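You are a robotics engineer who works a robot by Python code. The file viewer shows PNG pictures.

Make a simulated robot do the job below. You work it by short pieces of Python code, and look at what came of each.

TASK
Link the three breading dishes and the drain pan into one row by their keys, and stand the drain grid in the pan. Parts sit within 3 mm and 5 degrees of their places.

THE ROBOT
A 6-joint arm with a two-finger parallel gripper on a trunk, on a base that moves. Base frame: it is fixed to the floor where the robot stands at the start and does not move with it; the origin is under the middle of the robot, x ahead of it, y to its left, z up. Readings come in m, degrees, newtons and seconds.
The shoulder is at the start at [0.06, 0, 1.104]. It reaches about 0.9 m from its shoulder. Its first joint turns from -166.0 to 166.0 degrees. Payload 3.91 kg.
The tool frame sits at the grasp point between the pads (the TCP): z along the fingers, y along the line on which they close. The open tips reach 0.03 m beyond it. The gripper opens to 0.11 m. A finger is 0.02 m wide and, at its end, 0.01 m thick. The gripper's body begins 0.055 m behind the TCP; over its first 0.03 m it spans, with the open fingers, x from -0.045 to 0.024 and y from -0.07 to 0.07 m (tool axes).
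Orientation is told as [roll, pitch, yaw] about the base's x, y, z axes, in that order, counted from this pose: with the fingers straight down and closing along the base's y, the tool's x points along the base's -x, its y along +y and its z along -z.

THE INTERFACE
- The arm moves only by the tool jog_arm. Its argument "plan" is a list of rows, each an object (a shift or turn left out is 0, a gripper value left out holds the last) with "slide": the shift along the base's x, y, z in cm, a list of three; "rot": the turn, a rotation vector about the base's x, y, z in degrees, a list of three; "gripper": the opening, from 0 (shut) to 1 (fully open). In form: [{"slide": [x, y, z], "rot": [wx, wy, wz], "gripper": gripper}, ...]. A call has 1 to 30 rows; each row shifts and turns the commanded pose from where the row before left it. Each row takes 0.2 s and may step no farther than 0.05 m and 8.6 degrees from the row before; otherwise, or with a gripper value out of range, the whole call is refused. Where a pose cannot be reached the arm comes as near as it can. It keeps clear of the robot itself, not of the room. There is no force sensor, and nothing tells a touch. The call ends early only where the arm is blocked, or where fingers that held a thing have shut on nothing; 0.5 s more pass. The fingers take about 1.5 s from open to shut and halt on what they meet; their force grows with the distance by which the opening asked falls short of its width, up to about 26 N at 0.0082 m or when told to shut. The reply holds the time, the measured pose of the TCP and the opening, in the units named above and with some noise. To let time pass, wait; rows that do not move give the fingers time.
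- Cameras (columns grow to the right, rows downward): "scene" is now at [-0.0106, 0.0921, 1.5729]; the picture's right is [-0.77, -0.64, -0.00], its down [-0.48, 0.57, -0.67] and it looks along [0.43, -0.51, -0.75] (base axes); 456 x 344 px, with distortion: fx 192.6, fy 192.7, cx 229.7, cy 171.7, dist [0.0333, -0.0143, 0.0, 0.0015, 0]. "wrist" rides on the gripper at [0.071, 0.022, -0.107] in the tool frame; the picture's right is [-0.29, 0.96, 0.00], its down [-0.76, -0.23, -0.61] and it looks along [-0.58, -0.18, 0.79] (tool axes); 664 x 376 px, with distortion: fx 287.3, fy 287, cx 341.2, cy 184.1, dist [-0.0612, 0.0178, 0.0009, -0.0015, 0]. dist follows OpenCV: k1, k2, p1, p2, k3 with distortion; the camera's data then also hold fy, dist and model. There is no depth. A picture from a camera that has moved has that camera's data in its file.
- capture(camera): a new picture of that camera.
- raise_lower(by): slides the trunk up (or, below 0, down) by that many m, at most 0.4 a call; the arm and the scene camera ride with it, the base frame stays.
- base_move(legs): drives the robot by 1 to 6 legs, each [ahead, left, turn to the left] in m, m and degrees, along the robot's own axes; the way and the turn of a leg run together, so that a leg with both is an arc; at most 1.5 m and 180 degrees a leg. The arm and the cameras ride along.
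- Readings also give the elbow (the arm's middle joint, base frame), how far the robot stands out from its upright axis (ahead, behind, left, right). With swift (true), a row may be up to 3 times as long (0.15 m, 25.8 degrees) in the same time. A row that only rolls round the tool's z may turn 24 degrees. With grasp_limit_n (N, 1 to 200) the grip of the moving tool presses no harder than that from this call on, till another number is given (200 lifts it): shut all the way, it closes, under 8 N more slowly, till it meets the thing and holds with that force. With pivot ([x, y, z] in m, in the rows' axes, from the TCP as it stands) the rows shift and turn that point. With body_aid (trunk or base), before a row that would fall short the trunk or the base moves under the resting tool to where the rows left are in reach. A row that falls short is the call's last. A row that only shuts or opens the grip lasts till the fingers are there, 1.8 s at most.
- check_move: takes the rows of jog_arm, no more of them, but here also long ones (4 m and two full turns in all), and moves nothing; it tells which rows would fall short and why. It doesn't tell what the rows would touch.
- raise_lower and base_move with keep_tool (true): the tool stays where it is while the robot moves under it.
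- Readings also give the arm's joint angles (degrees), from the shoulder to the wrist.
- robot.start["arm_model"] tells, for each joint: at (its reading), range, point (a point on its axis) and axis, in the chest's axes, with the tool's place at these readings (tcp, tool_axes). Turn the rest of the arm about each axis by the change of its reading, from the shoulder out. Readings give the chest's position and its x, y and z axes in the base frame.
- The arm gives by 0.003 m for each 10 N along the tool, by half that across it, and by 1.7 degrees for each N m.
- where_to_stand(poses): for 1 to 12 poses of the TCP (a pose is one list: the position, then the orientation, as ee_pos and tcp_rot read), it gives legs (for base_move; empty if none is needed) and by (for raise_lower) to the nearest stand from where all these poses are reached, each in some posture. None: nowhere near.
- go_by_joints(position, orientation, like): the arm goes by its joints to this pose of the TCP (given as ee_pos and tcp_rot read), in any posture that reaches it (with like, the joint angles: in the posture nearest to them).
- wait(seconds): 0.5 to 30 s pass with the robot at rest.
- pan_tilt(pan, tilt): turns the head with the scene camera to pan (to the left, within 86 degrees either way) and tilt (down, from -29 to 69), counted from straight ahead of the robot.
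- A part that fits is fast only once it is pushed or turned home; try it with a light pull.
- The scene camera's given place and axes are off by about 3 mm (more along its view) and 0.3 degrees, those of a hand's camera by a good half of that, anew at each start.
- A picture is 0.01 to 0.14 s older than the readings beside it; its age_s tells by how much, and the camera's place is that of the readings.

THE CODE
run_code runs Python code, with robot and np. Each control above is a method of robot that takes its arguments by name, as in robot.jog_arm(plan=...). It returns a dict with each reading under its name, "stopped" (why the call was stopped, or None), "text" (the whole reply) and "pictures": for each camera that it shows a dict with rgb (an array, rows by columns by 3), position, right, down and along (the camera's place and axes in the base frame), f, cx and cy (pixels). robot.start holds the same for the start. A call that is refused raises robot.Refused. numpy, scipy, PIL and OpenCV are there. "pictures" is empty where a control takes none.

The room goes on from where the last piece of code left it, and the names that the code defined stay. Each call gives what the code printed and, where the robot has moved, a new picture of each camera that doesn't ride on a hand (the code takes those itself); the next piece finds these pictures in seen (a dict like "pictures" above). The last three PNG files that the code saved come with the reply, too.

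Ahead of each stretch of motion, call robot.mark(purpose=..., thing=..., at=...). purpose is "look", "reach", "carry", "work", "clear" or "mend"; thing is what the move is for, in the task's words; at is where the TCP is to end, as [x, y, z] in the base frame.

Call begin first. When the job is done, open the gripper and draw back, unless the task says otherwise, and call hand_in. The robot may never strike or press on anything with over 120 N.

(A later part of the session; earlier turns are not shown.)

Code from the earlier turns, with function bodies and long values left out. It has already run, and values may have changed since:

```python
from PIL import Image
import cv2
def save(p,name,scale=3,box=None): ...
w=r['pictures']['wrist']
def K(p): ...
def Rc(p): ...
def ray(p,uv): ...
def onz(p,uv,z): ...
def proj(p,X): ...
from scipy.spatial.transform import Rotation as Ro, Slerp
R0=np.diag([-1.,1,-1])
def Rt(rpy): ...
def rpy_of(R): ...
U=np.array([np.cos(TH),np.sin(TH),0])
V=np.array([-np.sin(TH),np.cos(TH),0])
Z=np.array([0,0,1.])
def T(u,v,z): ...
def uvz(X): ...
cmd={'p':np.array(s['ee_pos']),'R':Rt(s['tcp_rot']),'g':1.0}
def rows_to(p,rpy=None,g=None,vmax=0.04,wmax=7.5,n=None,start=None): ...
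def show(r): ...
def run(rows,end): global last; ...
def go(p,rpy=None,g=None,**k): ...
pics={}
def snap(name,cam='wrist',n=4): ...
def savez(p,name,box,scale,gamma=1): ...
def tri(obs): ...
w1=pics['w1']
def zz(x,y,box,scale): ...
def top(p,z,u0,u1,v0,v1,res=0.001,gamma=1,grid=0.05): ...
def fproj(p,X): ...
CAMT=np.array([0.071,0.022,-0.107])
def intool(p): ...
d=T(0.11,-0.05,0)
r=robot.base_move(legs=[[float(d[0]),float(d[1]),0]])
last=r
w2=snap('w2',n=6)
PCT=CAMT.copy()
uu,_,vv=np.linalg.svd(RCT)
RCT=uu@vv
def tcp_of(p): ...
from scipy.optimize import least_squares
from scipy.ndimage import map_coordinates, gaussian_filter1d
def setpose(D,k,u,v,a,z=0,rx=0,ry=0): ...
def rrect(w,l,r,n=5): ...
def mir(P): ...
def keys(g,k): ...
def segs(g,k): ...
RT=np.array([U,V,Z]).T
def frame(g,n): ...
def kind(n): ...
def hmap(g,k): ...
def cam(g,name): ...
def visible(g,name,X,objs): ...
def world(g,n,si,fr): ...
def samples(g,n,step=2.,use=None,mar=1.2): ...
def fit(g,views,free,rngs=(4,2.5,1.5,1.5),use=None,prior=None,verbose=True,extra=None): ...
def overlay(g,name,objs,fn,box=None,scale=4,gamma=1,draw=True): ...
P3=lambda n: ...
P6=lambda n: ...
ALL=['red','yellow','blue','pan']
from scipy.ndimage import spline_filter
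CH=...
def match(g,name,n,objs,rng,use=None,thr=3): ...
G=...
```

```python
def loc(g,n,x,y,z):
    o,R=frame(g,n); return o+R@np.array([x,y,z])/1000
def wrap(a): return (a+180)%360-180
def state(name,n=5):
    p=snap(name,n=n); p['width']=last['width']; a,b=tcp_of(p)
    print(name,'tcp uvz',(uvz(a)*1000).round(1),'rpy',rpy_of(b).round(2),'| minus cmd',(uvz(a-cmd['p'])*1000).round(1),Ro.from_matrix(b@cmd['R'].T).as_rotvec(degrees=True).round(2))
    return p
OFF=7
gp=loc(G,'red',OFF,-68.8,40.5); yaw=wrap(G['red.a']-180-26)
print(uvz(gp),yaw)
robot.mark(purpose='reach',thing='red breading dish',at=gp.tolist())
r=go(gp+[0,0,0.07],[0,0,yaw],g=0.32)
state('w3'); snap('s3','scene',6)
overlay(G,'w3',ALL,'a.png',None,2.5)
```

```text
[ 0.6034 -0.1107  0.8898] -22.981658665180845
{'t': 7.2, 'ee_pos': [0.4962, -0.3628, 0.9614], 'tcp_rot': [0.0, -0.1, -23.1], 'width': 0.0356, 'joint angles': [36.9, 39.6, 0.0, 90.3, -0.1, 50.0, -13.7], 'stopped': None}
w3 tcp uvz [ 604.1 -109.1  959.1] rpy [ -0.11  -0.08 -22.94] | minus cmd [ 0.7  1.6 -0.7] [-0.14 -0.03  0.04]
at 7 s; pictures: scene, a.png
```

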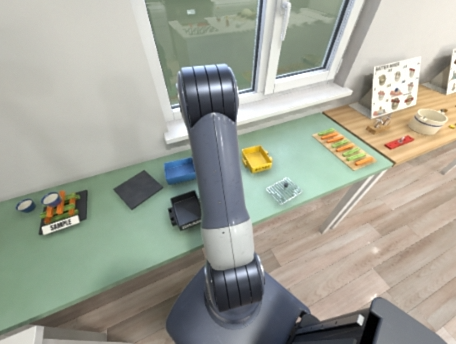

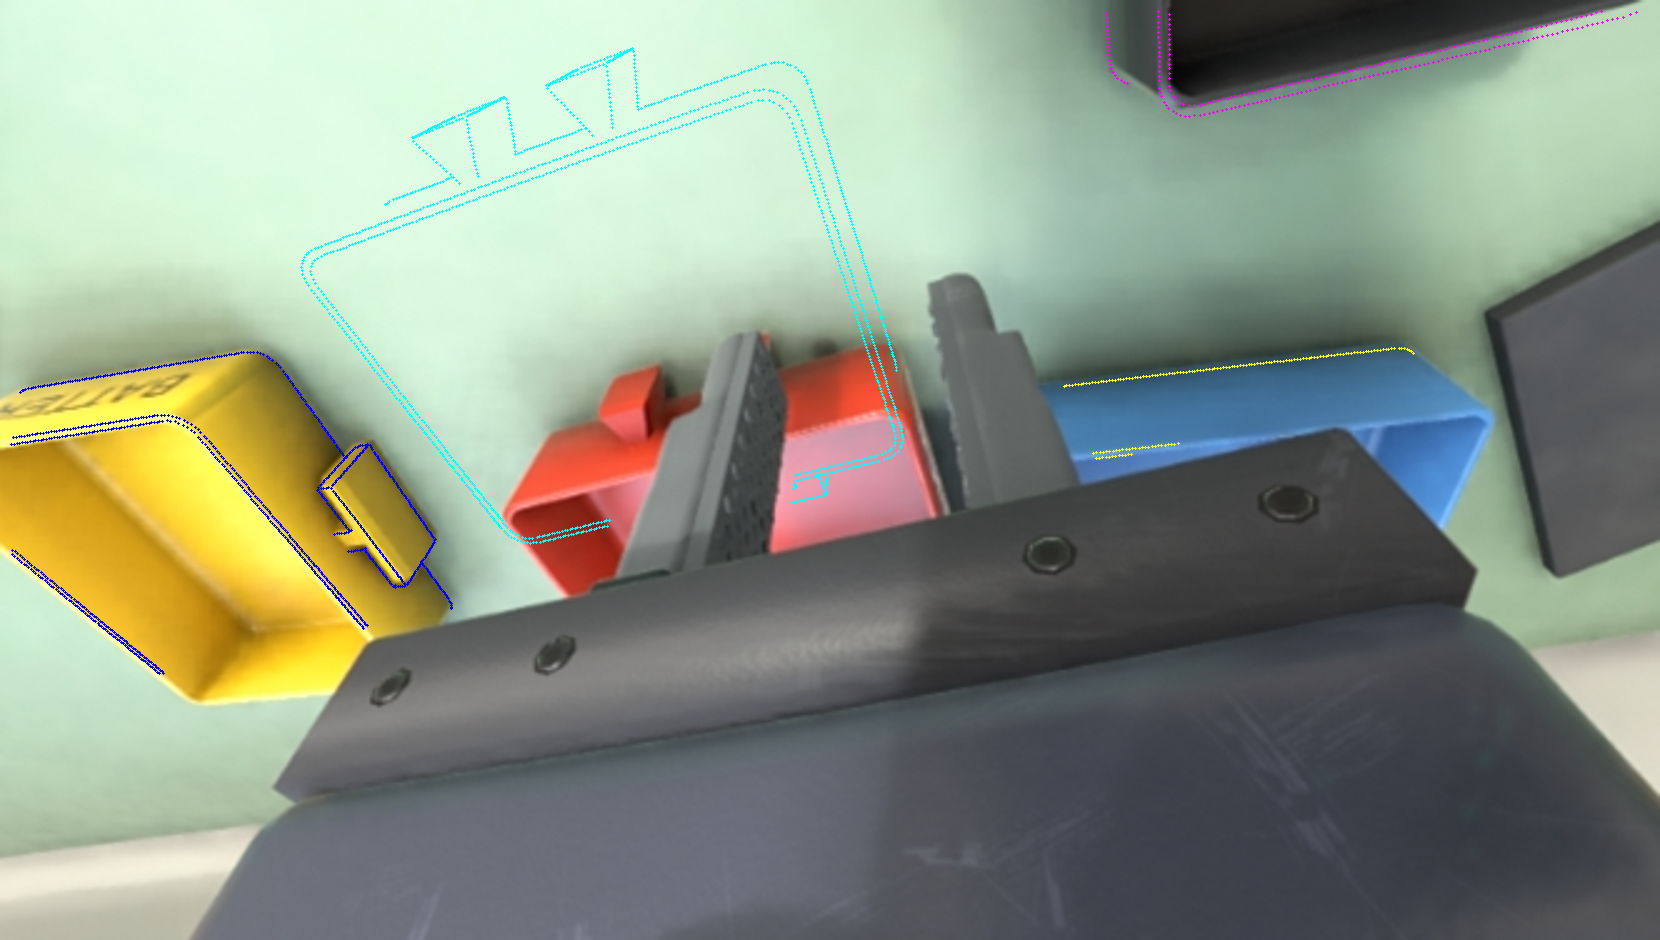

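```python
state('w3b'); snap('s3b','scene',6)
print(np.abs(pics['w3b']['rgb'].astype(int)-pics['w3']['rgb']).max())
print(uvz(onz(pics['w3b'],[(503/2.5,512/2.5),(912/2.5,405/2.5)],0.889)))
save(pics['w3b'],'a.png',2.5)
savez(pics['s3b'],'b.png',(100,110,340,250),6)
```

```text
w3b tcp uvz [ 604.1 -109.1  959.1] rpy [ -0.11  -0.08 -22.94] | minus cmd [ 0.7  1.6 -0.7] [-0.14 -0.03  0.04]
6
[[ 0.6571 -0.2419  0.889 ]
 [ 0.6481 -0.1017  0.889 ]]
at 7 s; pictures: a.png, b.png
```

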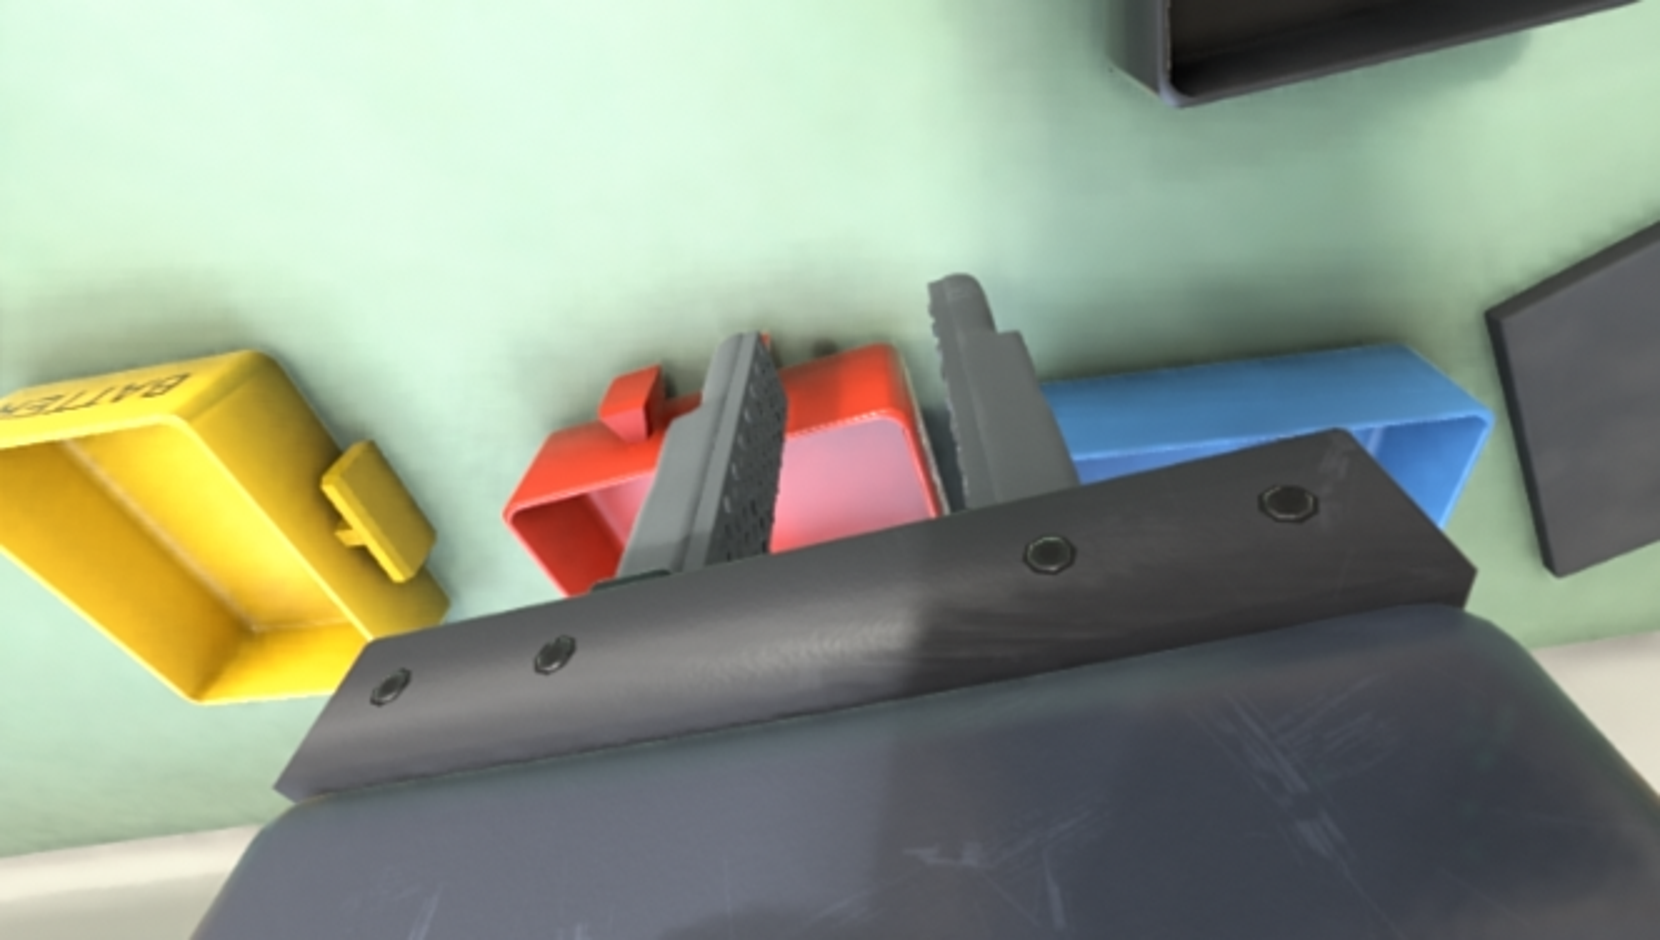

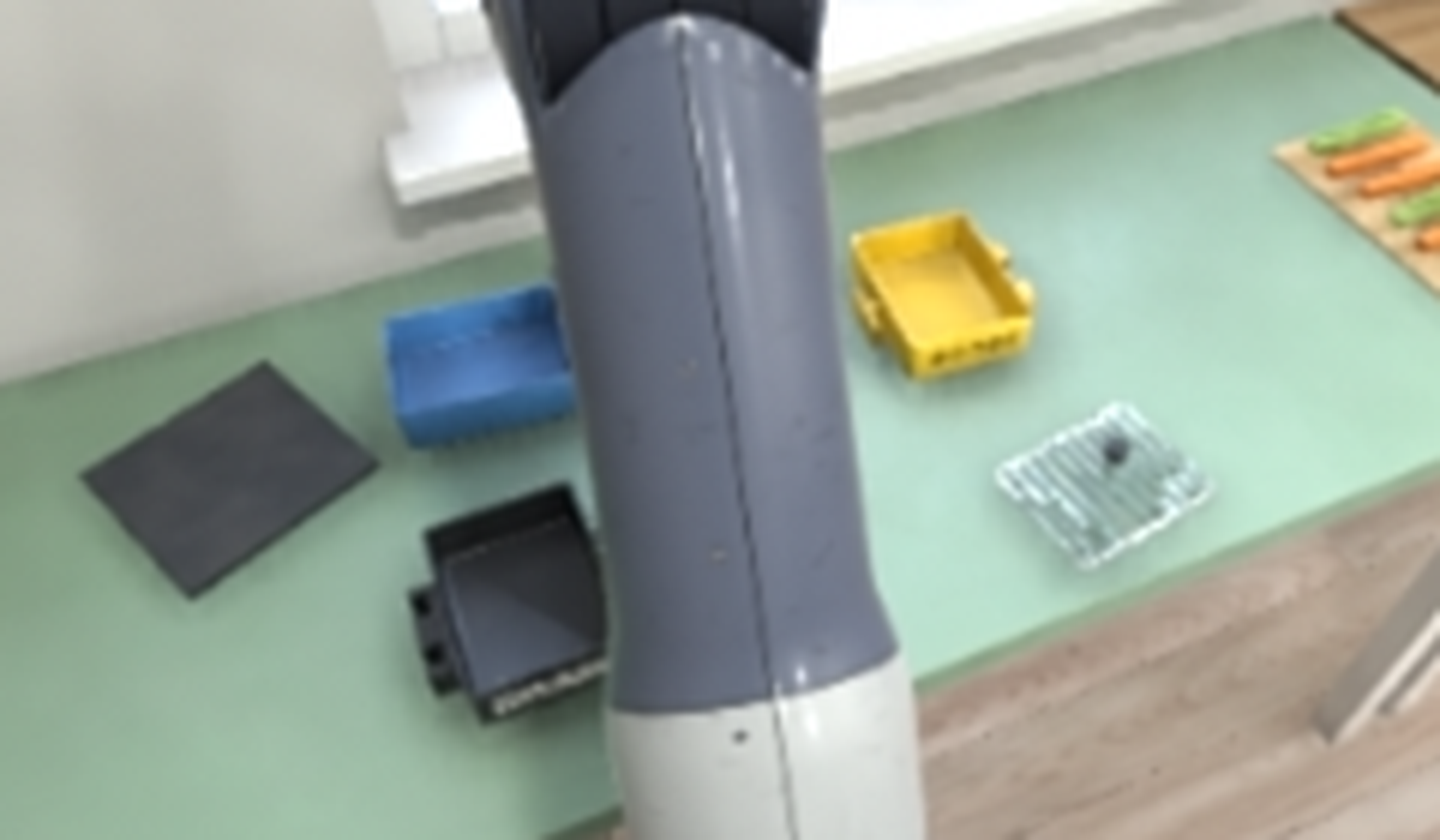

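```python
setpose(G,'red_1',707,-168,183.6)
G['bk_l']=14
G=fit(G,{'w3':['red_1']},P3('red_1'),rngs=(6,4,2,1.5))
G2=fit(G,{'w1':ALL[:3],'w2':ALL[:3],'w3':['red_1','yellow','blue']},sum([P3(n) for n in ALL[:3]+['red_1']],[])+['zt','W','L','H','t','rc','crx','cry','crz'],rngs=(2,1.5),prior=dict(crx=.2,cry=.2,crz=.2))
overlay(G2,'w3',['red_1','yellow','blue','pan'],'a.png',None,2.5)
o,R=frame(G2,'blue'); print((loc(G2,'red_1',OFF,-68.8,40)-o)@R*1000)
savez(pics['w3'],'b.png',(115,130,290,250),8)
```

```text
n 139 med 0.266 red_1.u=705.01(0.06) red_1.v=-171.86(0.06) red_1.a=183.33(0.08)
n 2532 med 0.202 red.u=613.80(0.10) red.v=-179.49(0.12) red.a=183.22(0.03) yellow.u=661.60(0.13) yellow.v=-378.80(0.12) yellow.a=85.50(0.04) blue.u=737.08(0.12) blue.v=-1.69(0.20) blue.a=-5.56(0.05) red_1.u=705.12(0.09) red_1.v=-171.27(0.09) red_1.a=183.56(0.06) zt=849.43(0.09) W=109.52(0.04) L=139.48(0.07) H=40.63(0.06) t=2.40(0.04) rc=8.14(0.16) crx=0.12(0.02) cry=-0.03(0.01) crz=-0.22(0.02)
[ -33.2175 -105.0602   40.    ]
at 7 s; pictures: a.png, b.png
```

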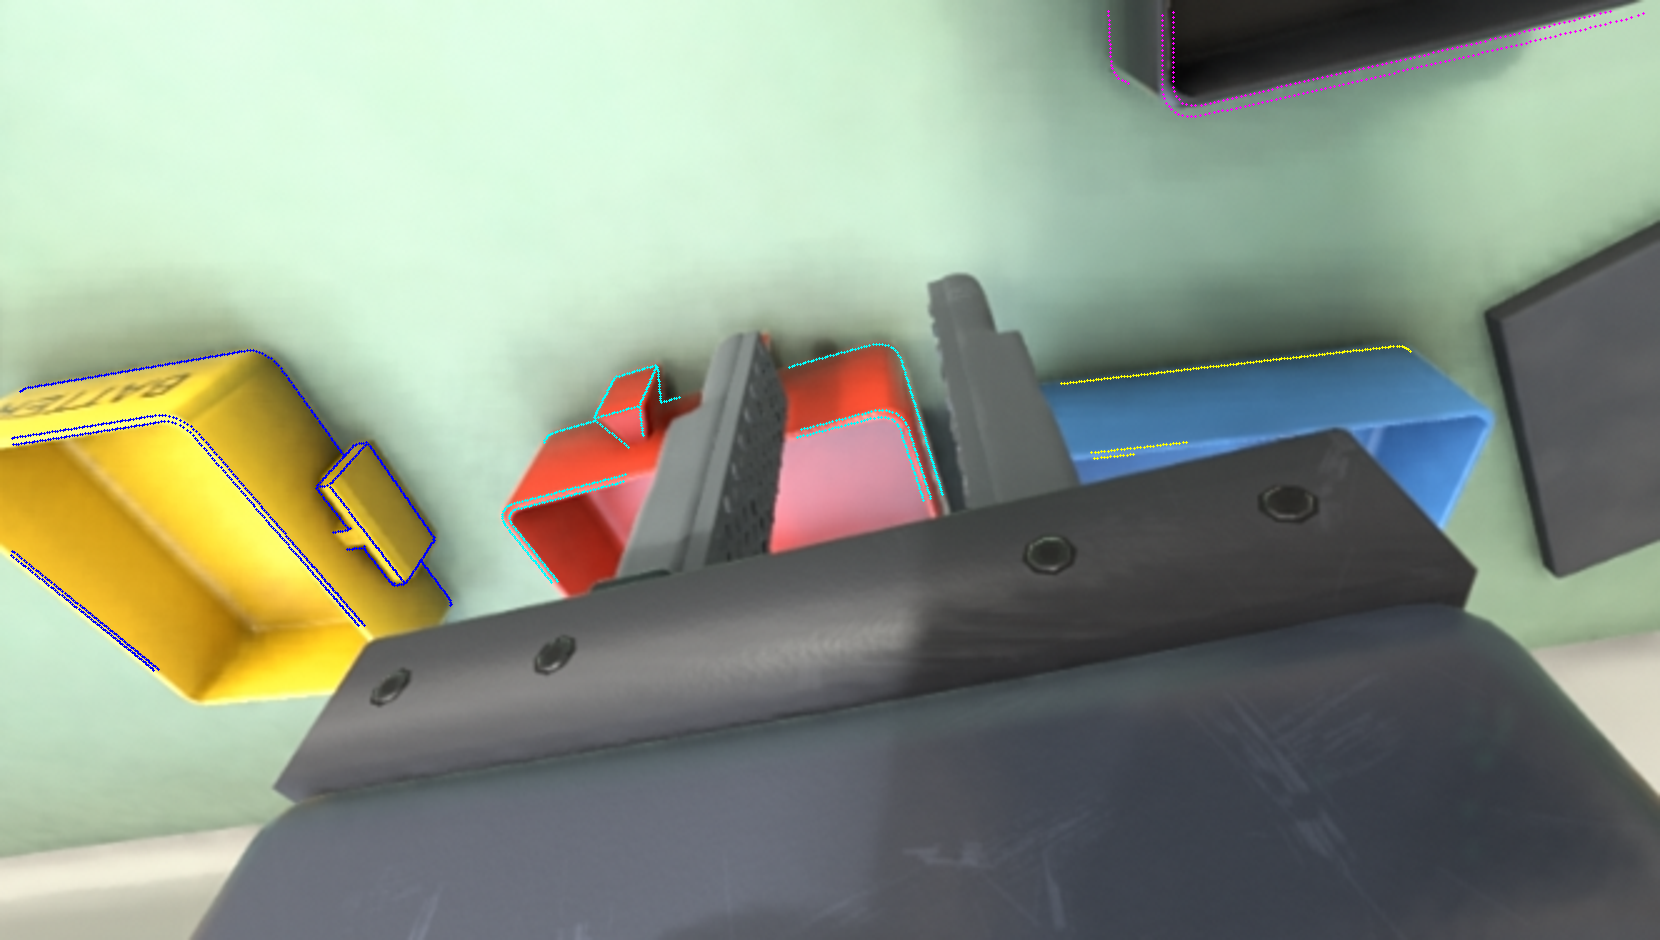

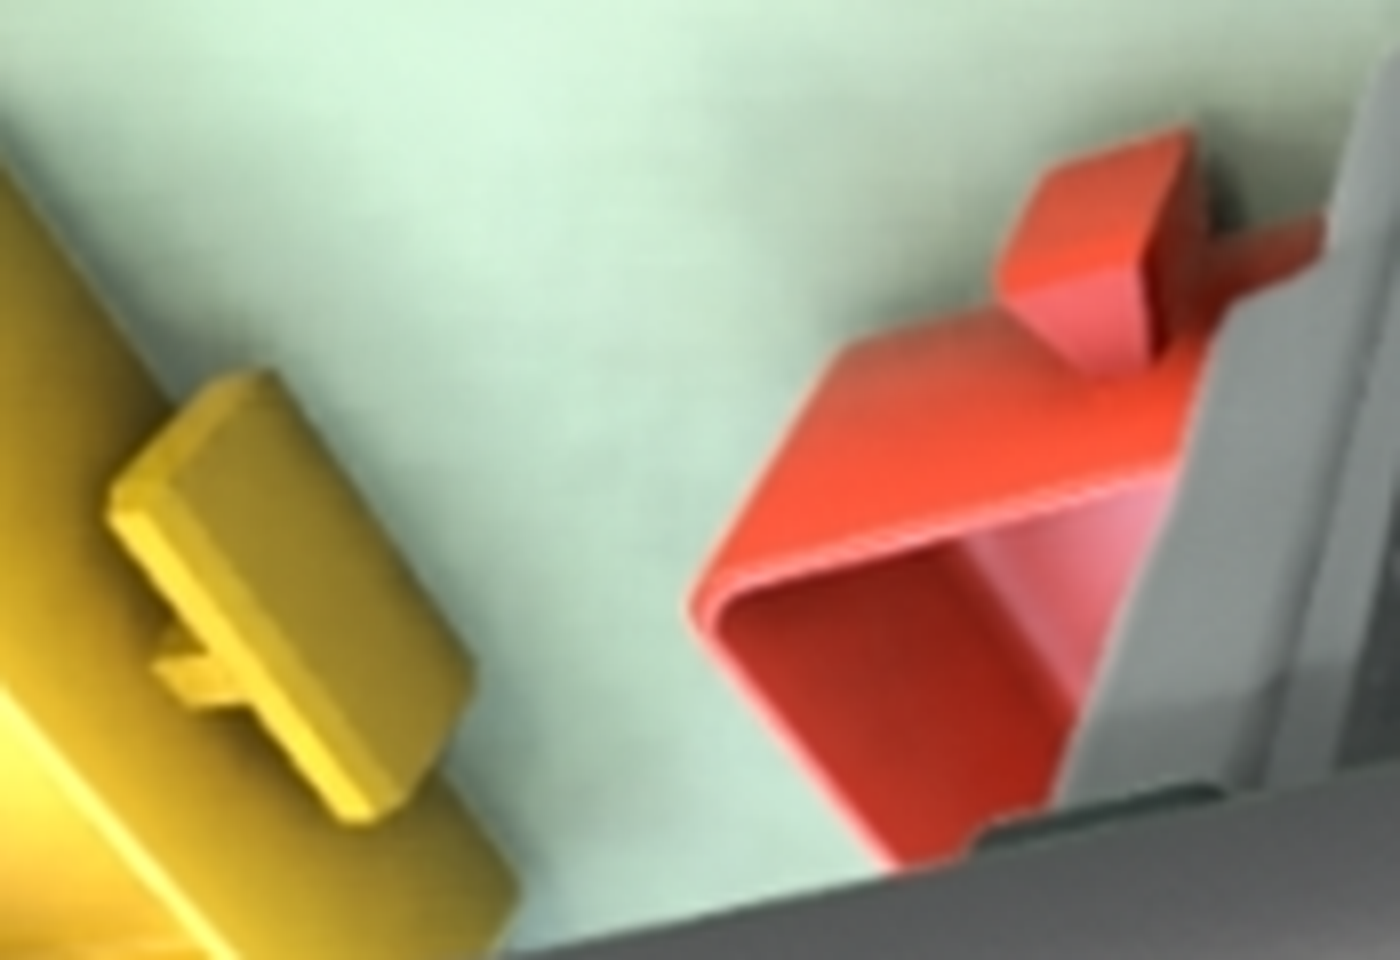

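```python
G=G2
gp=loc(G,'red_1',OFF,-68.6,40.5); yaw=wrap(G['red_1.a']-180-26)
robot.mark(purpose='reach',thing='red breading dish',at=gp.tolist())
r=go(gp+[0,0,0.045],[0,0,yaw],g=0.22)
state('w4')
overlay(G,'w4',['red_1','yellow','blue','pan'],'a.png',None,2.5)
```

```text
{'t': 9.4, 'ee_pos': [0.5794, -0.3978, 0.9342], 'tcp_rot': [0.0, 0.2, -22.2], 'width': 0.0243, 'joint angles': [34.5, 52.7, 0.0, 70.4, -0.1, 57.1, -12.1], 'stopped': None}
w4 tcp uvz [ 694.3 -102.5  933.1] rpy [ -0.17   0.23 -22.2 ] | minus cmd [ 0.5  0.7 -1.8] [-0.07  0.27  0.23]
at 9 s; pictures: scene, a.png
```

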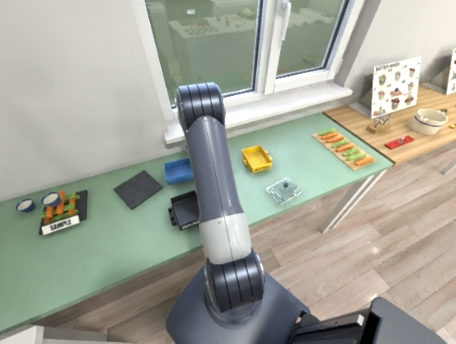

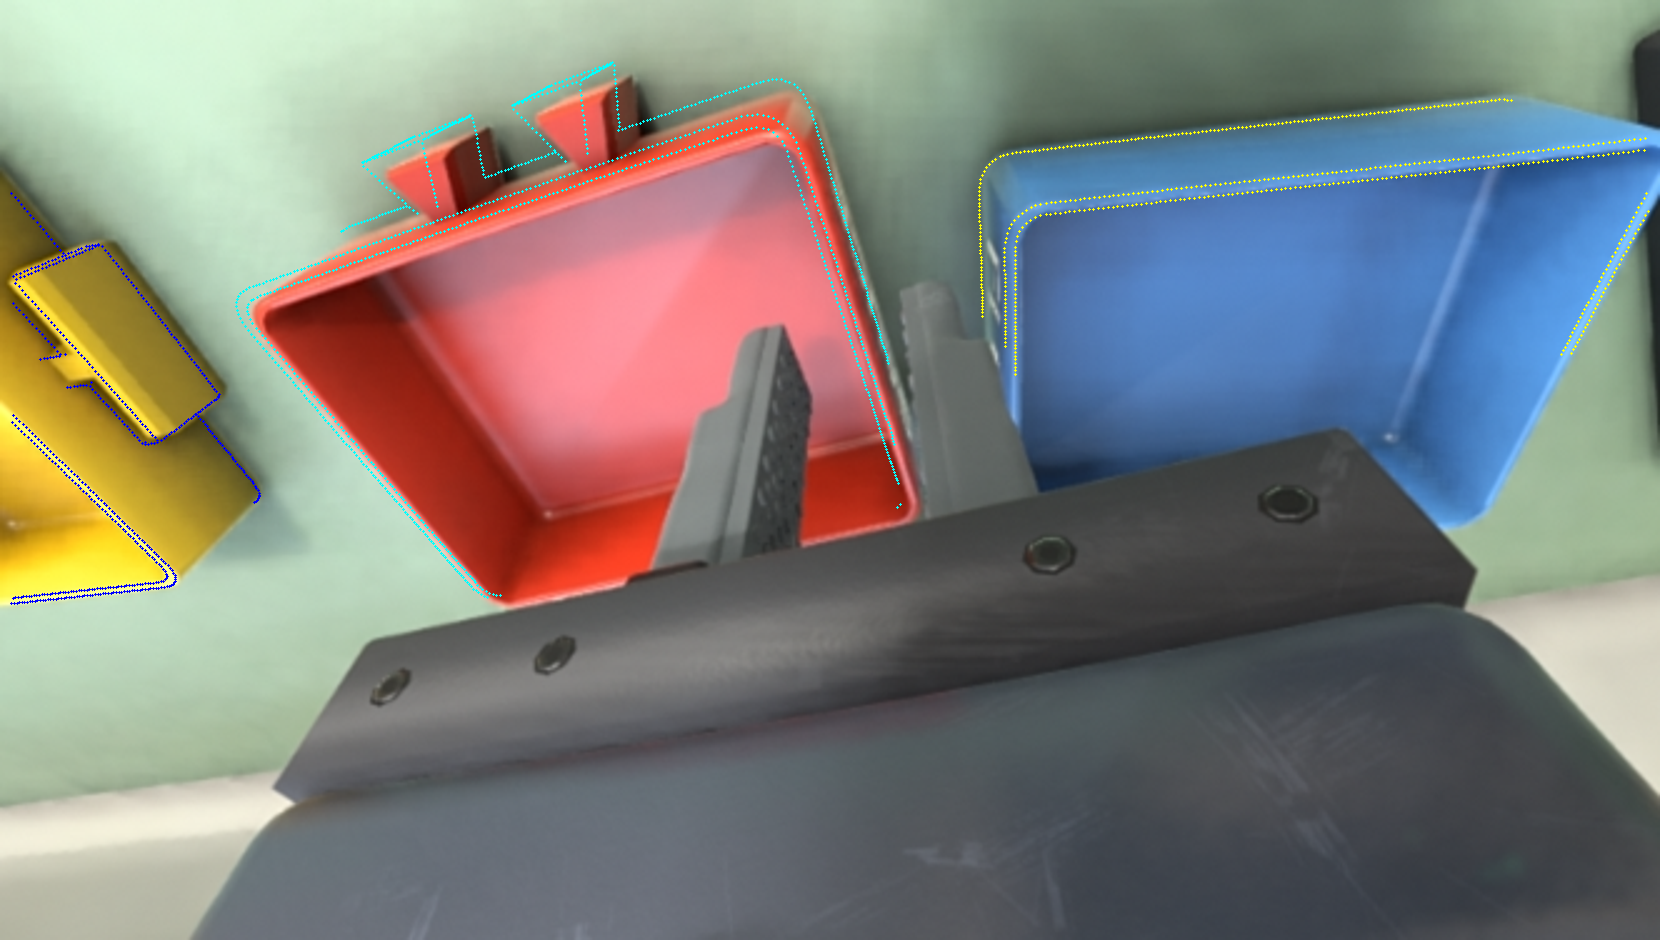

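```python
setpose(G,'red_2',709,-166,183.6)
G=fit(G,{'w4':['red_2']},P3('red_2'),rngs=(6,4,2,1.5))
CAL=['cx','cy','cz','crx','cry','crz']; CP=dict(crx=.05,cry=.05,crz=.05,cx=.3,cy=.3,cz=.3)
G2=fit(G,{'w1':ALL[:3],'w2':ALL[:3],'w3':['red_1','yellow','blue'],'w4':['red_2','yellow','blue']},sum([P3(n) for n in ALL[:3]+['red_1','red_2']],[])+['zt','W','L','H','t','rc']+CAL[3:],rngs=(3,2,1.5),prior=CP,use=('ro','ri','bo'))
overlay(G2,'w4',['red_2','yellow','blue','pan'],'a.png',None,2.5)
overlay(G2,'w3',['red_1','yellow','blue','pan'],'b.png',None,2.5)
```

```text
n 255 med 0.215 red_2.u=708.57(0.02) red_2.v=-169.81(0.03) red_2.a=183.38(0.03)
n 2672 med 0.206 red.u=613.45(0.08) red.v=-179.48(0.07) red.a=183.31(0.04) yellow.u=661.93(0.12) yellow.v=-378.50(0.08) yellow.a=85.74(0.04) blue.u=736.36(0.06) blue.v=-1.58(0.10) blue.a=-5.41(0.04) red_1.u=705.13(0.08) red_1.v=-170.89(0.08) red_1.a=183.68(0.06) red_2.u=708.66(0.06) red_2.v=-169.61(0.05) red_2.a=183.50(0.03) zt=849.48(0.09) W=109.41(0.05) L=139.18(0.05) H=40.73(0.07) t=2.27(0.03) rc=7.80(0.13) crx=0.15(0.01) cry=-0.02(0.01) crz=-0.34(0.02)
at 9 s; pictures: a.png, b.png
```

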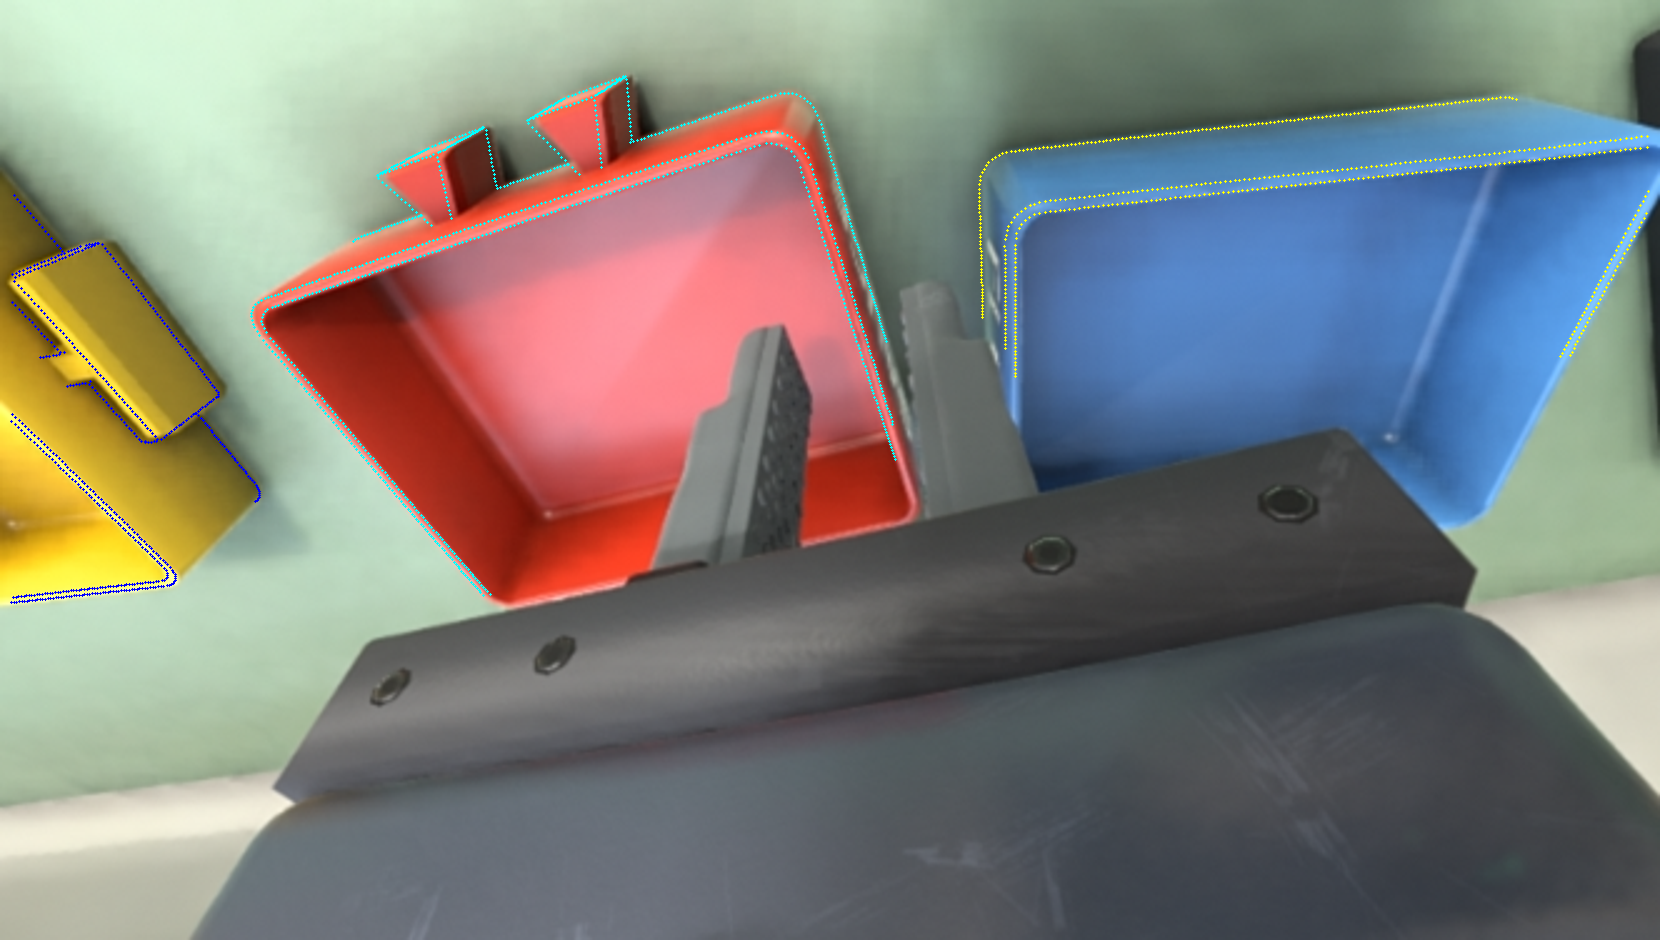

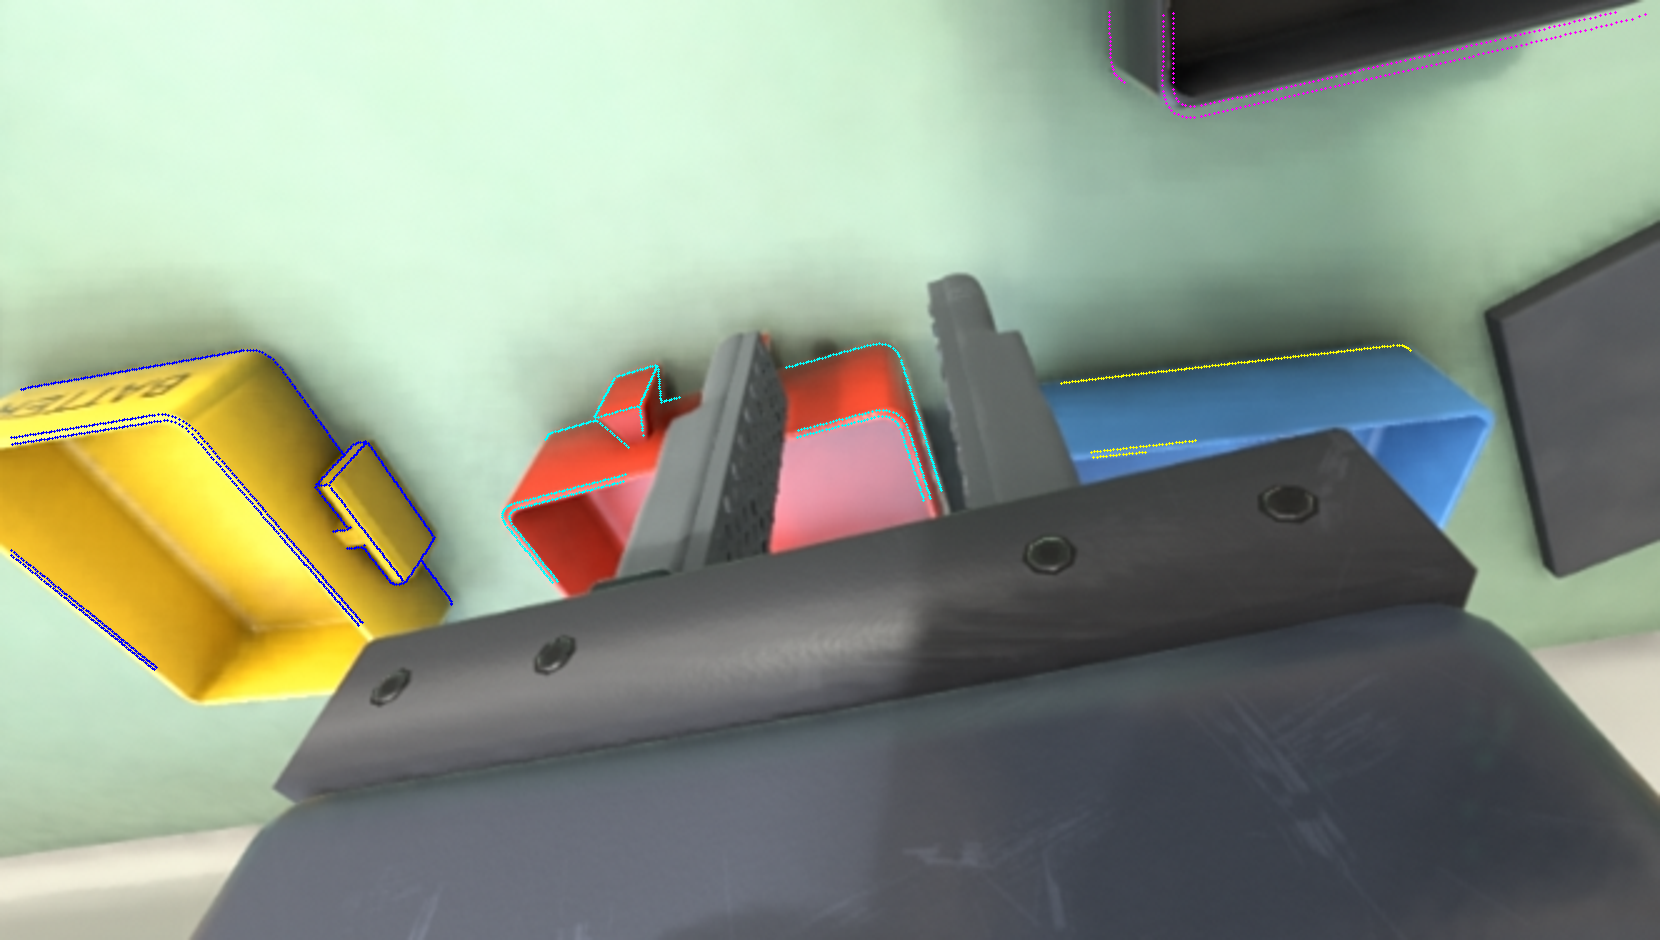

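```python
G=G2
def chain(*legs):
    st=dict(cmd); rows=[]
    for l in legs:
        if 'p' in l: r_,st=rows_to(start=st,**l)
        else: r_=[{'gripper':l['g']}]; st=dict(st,g=l['g'])
        rows+=r_
    return rows,st
gp=loc(G,'red_2',OFF,-68.5,41.5)-T(0.0005,0.0007,0); yaw=wrap(G['red_2.a']-180-26)-0.1
robot.mark(purpose='reach',thing='red breading dish',at=gp.tolist())
r=run(*chain(dict(p=gp,rpy=[0,0,yaw],vmax=0.02),dict(g=0.0)))
state('w5')
overlay(G,'w5',['red_2','yellow','blue'],'a.png',None,2.5)
```

```text
{'t': 11.3, 'ee_pos': [0.5814, -0.3975, 0.8904], 'tcp_rot': [0.1, 0.4, -22.8], 'width': 0.0026, 'joint angles': [34.4, 57.6, 0.0, 69.9, -0.1, 52.8, -11.5], 'stopped': None}
w5 tcp uvz [ 697.4 -101.9  890. ] rpy [ -0.11   0.38 -22.77] | minus cmd [ 0.4  0.5 -1. ] [ 0.04  0.39 -0.16]
at 11 s; pictures: scene, a.png
```

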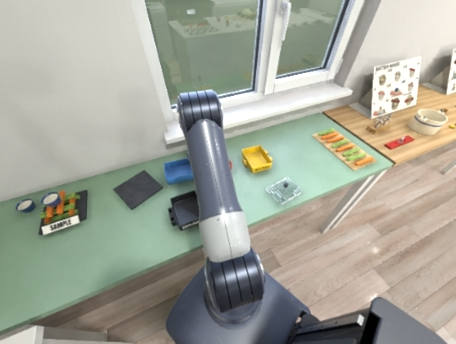

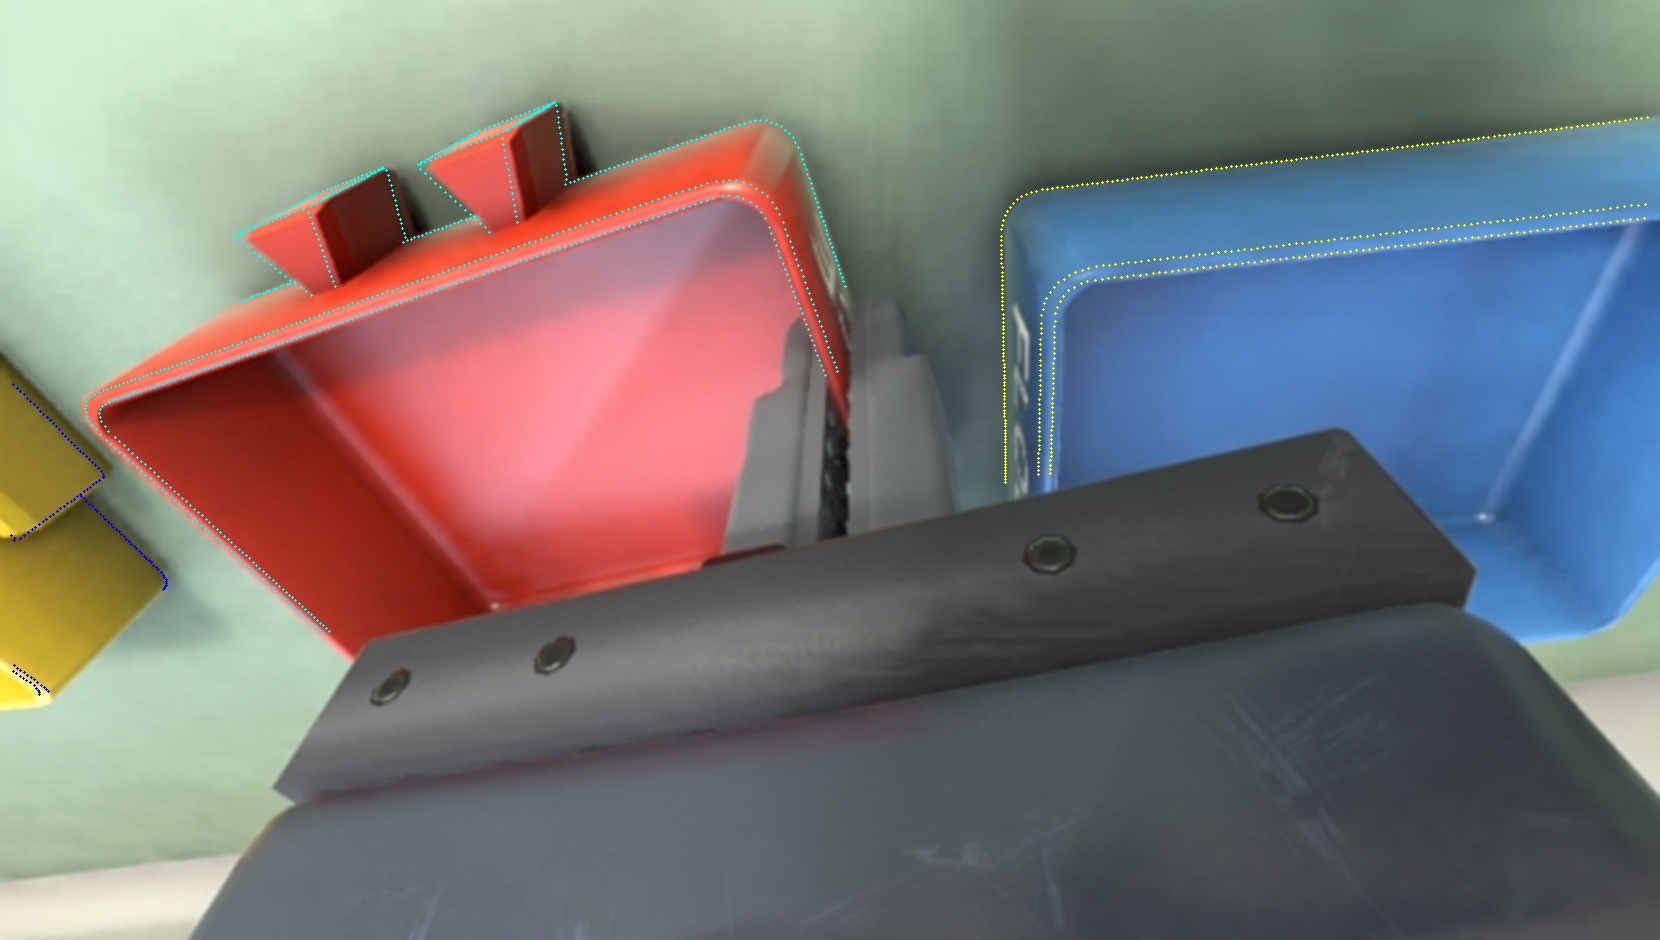

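```python
def flow(wps,vmax=0.04,wmax=7.5,rad=0.04,start=None,ramp=3.0):
    # wps: list of (p, rpy, g); rpy is interpolated as numbers (so yaw may run past 180)
    st=start or cmd; rp=rpy_of(st['R'])
    if 'yaw' in st: rp[2]=st['yaw']+wrap(rp[2]-st['yaw'])
    Q=[np.r_[st['p'],rp,st['g']]]
    for p_,r_,g_ in wps: Q.append(np.r_[p_,Q[-1][3:6] if r_ is None else r_,Q[-1][6] if g_ is None else g_])
    Q=np.array(Q); D=[Q[0]]
    for i in range(1,len(Q)-1):
        l0=np.linalg.norm(Q[i,:3]-Q[i-1,:3]); l1=np.linalg.norm(Q[i+1,:3]-Q[i,:3])
        a=Q[i]+(Q[i-1]-Q[i])*min(.5,rad/l0); b=Q[i]+(Q[i+1]-Q[i])*min(.5,rad/l1)
        for t in np.linspace(0,1,20): D.append((1-t)**2*a+2*t*(1-t)*Q[i]+t*t*b)
    D.append(Q[-1]); D=np.array(D); dD=np.diff(D,axis=0)
    c=np.r_[0,np.cumsum(np.maximum(np.linalg.norm(dD[:,:3],axis=1)/vmax,np.linalg.norm(dD[:,3:6],axis=1)/wmax)+1e-9)]
    n=1
    while True:
        wts=np.minimum(1,np.minimum(np.arange(1,n+1),np.arange(n,0,-1))/ramp)
        if wts.sum()>=c[-1]: break
        n+=1
    cs=np.r_[0,np.cumsum(wts)]/wts.sum()*c[-1]
    S=np.stack([np.interp(cs,c,D[:,j]) for j in range(7)],1); rows=[]
    for a,b in zip(S[:-1],S[1:]):
        r={'slide':((b[:3]-a[:3])*100).tolist(),'rot':Ro.from_matrix(Rt(b[3:6])@Rt(a[3:6]).T).as_rotvec(degrees=True).tolist()}
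        if abs(b[6]-a[6])>1e-9: r['gripper']=float(np.clip(b[6],0,1))
        rows.append(r)
    return rows,{'p':Q[-1,:3].copy(),'R':Rt(Q[-1,3:6]),'g':float(Q[-1,6]),'yaw':float(Q[-1,5])}
def copypose(g,a,b):
    for k in ('u','v','a','z','rx','ry'): g[b+'.'+k]=g[a+'.'+k]
def setframe(g,n,o,R):
    q=uvz(o)*1000; e=Ro.from_matrix(RT.T@R).as_euler('xyz',degrees=True)
    setpose(g,n,q[0],q[1],e[2],q[2]-g['zt'],e[0],e[1])
def inhand(g,n,name):
    o,R=frame(g,n); a,b=tcp_of(pics[name]); return b.T@(o-a),b.T@R
def predict(g,n,name,ih):
    a,b=tcp_of(pics[name]); setframe(g,n,a+b@ih[0],b@ih[1])
def tool_for(o,R,ih):
    b=R@ih[1].T; return o-b@ih[0],rpy_of(b)
copypose(G,'red_2','red_3')
G=fit(G,{'w5':['red_3']},P3('red_3'),rngs=(3,2,1.5),use=('ro','ri','bo'))
ih=inhand(G,'red_3','w5'); print(ih)
G['pan.u']=512.5
o,R=frame(G,'pan'); tp,trpy=tool_for(loc(G,'pan',-131,0,52),R,ih); print(uvz(tp),trpy)
rows,end=flow([(cmd['p']+[0,0,0.085],None,None),(tp+[0,0,0.033],trpy,None),(tp,None,None)])
print(len(rows),robot.check_move(plan=rows)['text'])
robot.mark(purpose='carry',thing='red breading dish',at=(tp-[0,0,0.052]).tolist())
r=run(rows,end)
state('w6'); snap('s6','scene',6); predict(G,'red_4','w6',ih)
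overlay(G,'w6',['red_4','pan'],'a.png',None,2.5)
savez(pics['w6'],'b.png',(0,0,380,180),4,0.6)
```

```text
n 181 med 0.204 red_3.u=708.93(0.02) red_3.v=-170.60(0.04) red_3.a=183.52(0.03)
(array([-0.0079, -0.0692,  0.0406]), array([[ 1.    , -0.005 ,  0.0066],
       [-0.005 , -1.    , -0.0019],
       [ 0.0066,  0.0019, -1.    ]]))
[0.4432 0.1478 0.942 ] [-0.1112  0.3777 63.7167]
16 every row is in reach
{'t': 15.5, 'ee_pos': [0.4657, -0.0597, 0.9406], 'tcp_rot': [-0.2, 0.6, 63.5], 'width': 0.0026, 'joint angles': [-6.0, 29.7, 0.0, 113.9, -1.0, 36.5, -56.7], 'stopped': None}
w6 tcp uvz [445.8 151.1 940.3] rpy [-0.13  0.54 63.65] | minus cmd [ 2.6  3.3 -1.7] [-0.16  0.05 -0.07]
at 16 s; pictures: scene, a.png, b.png
```

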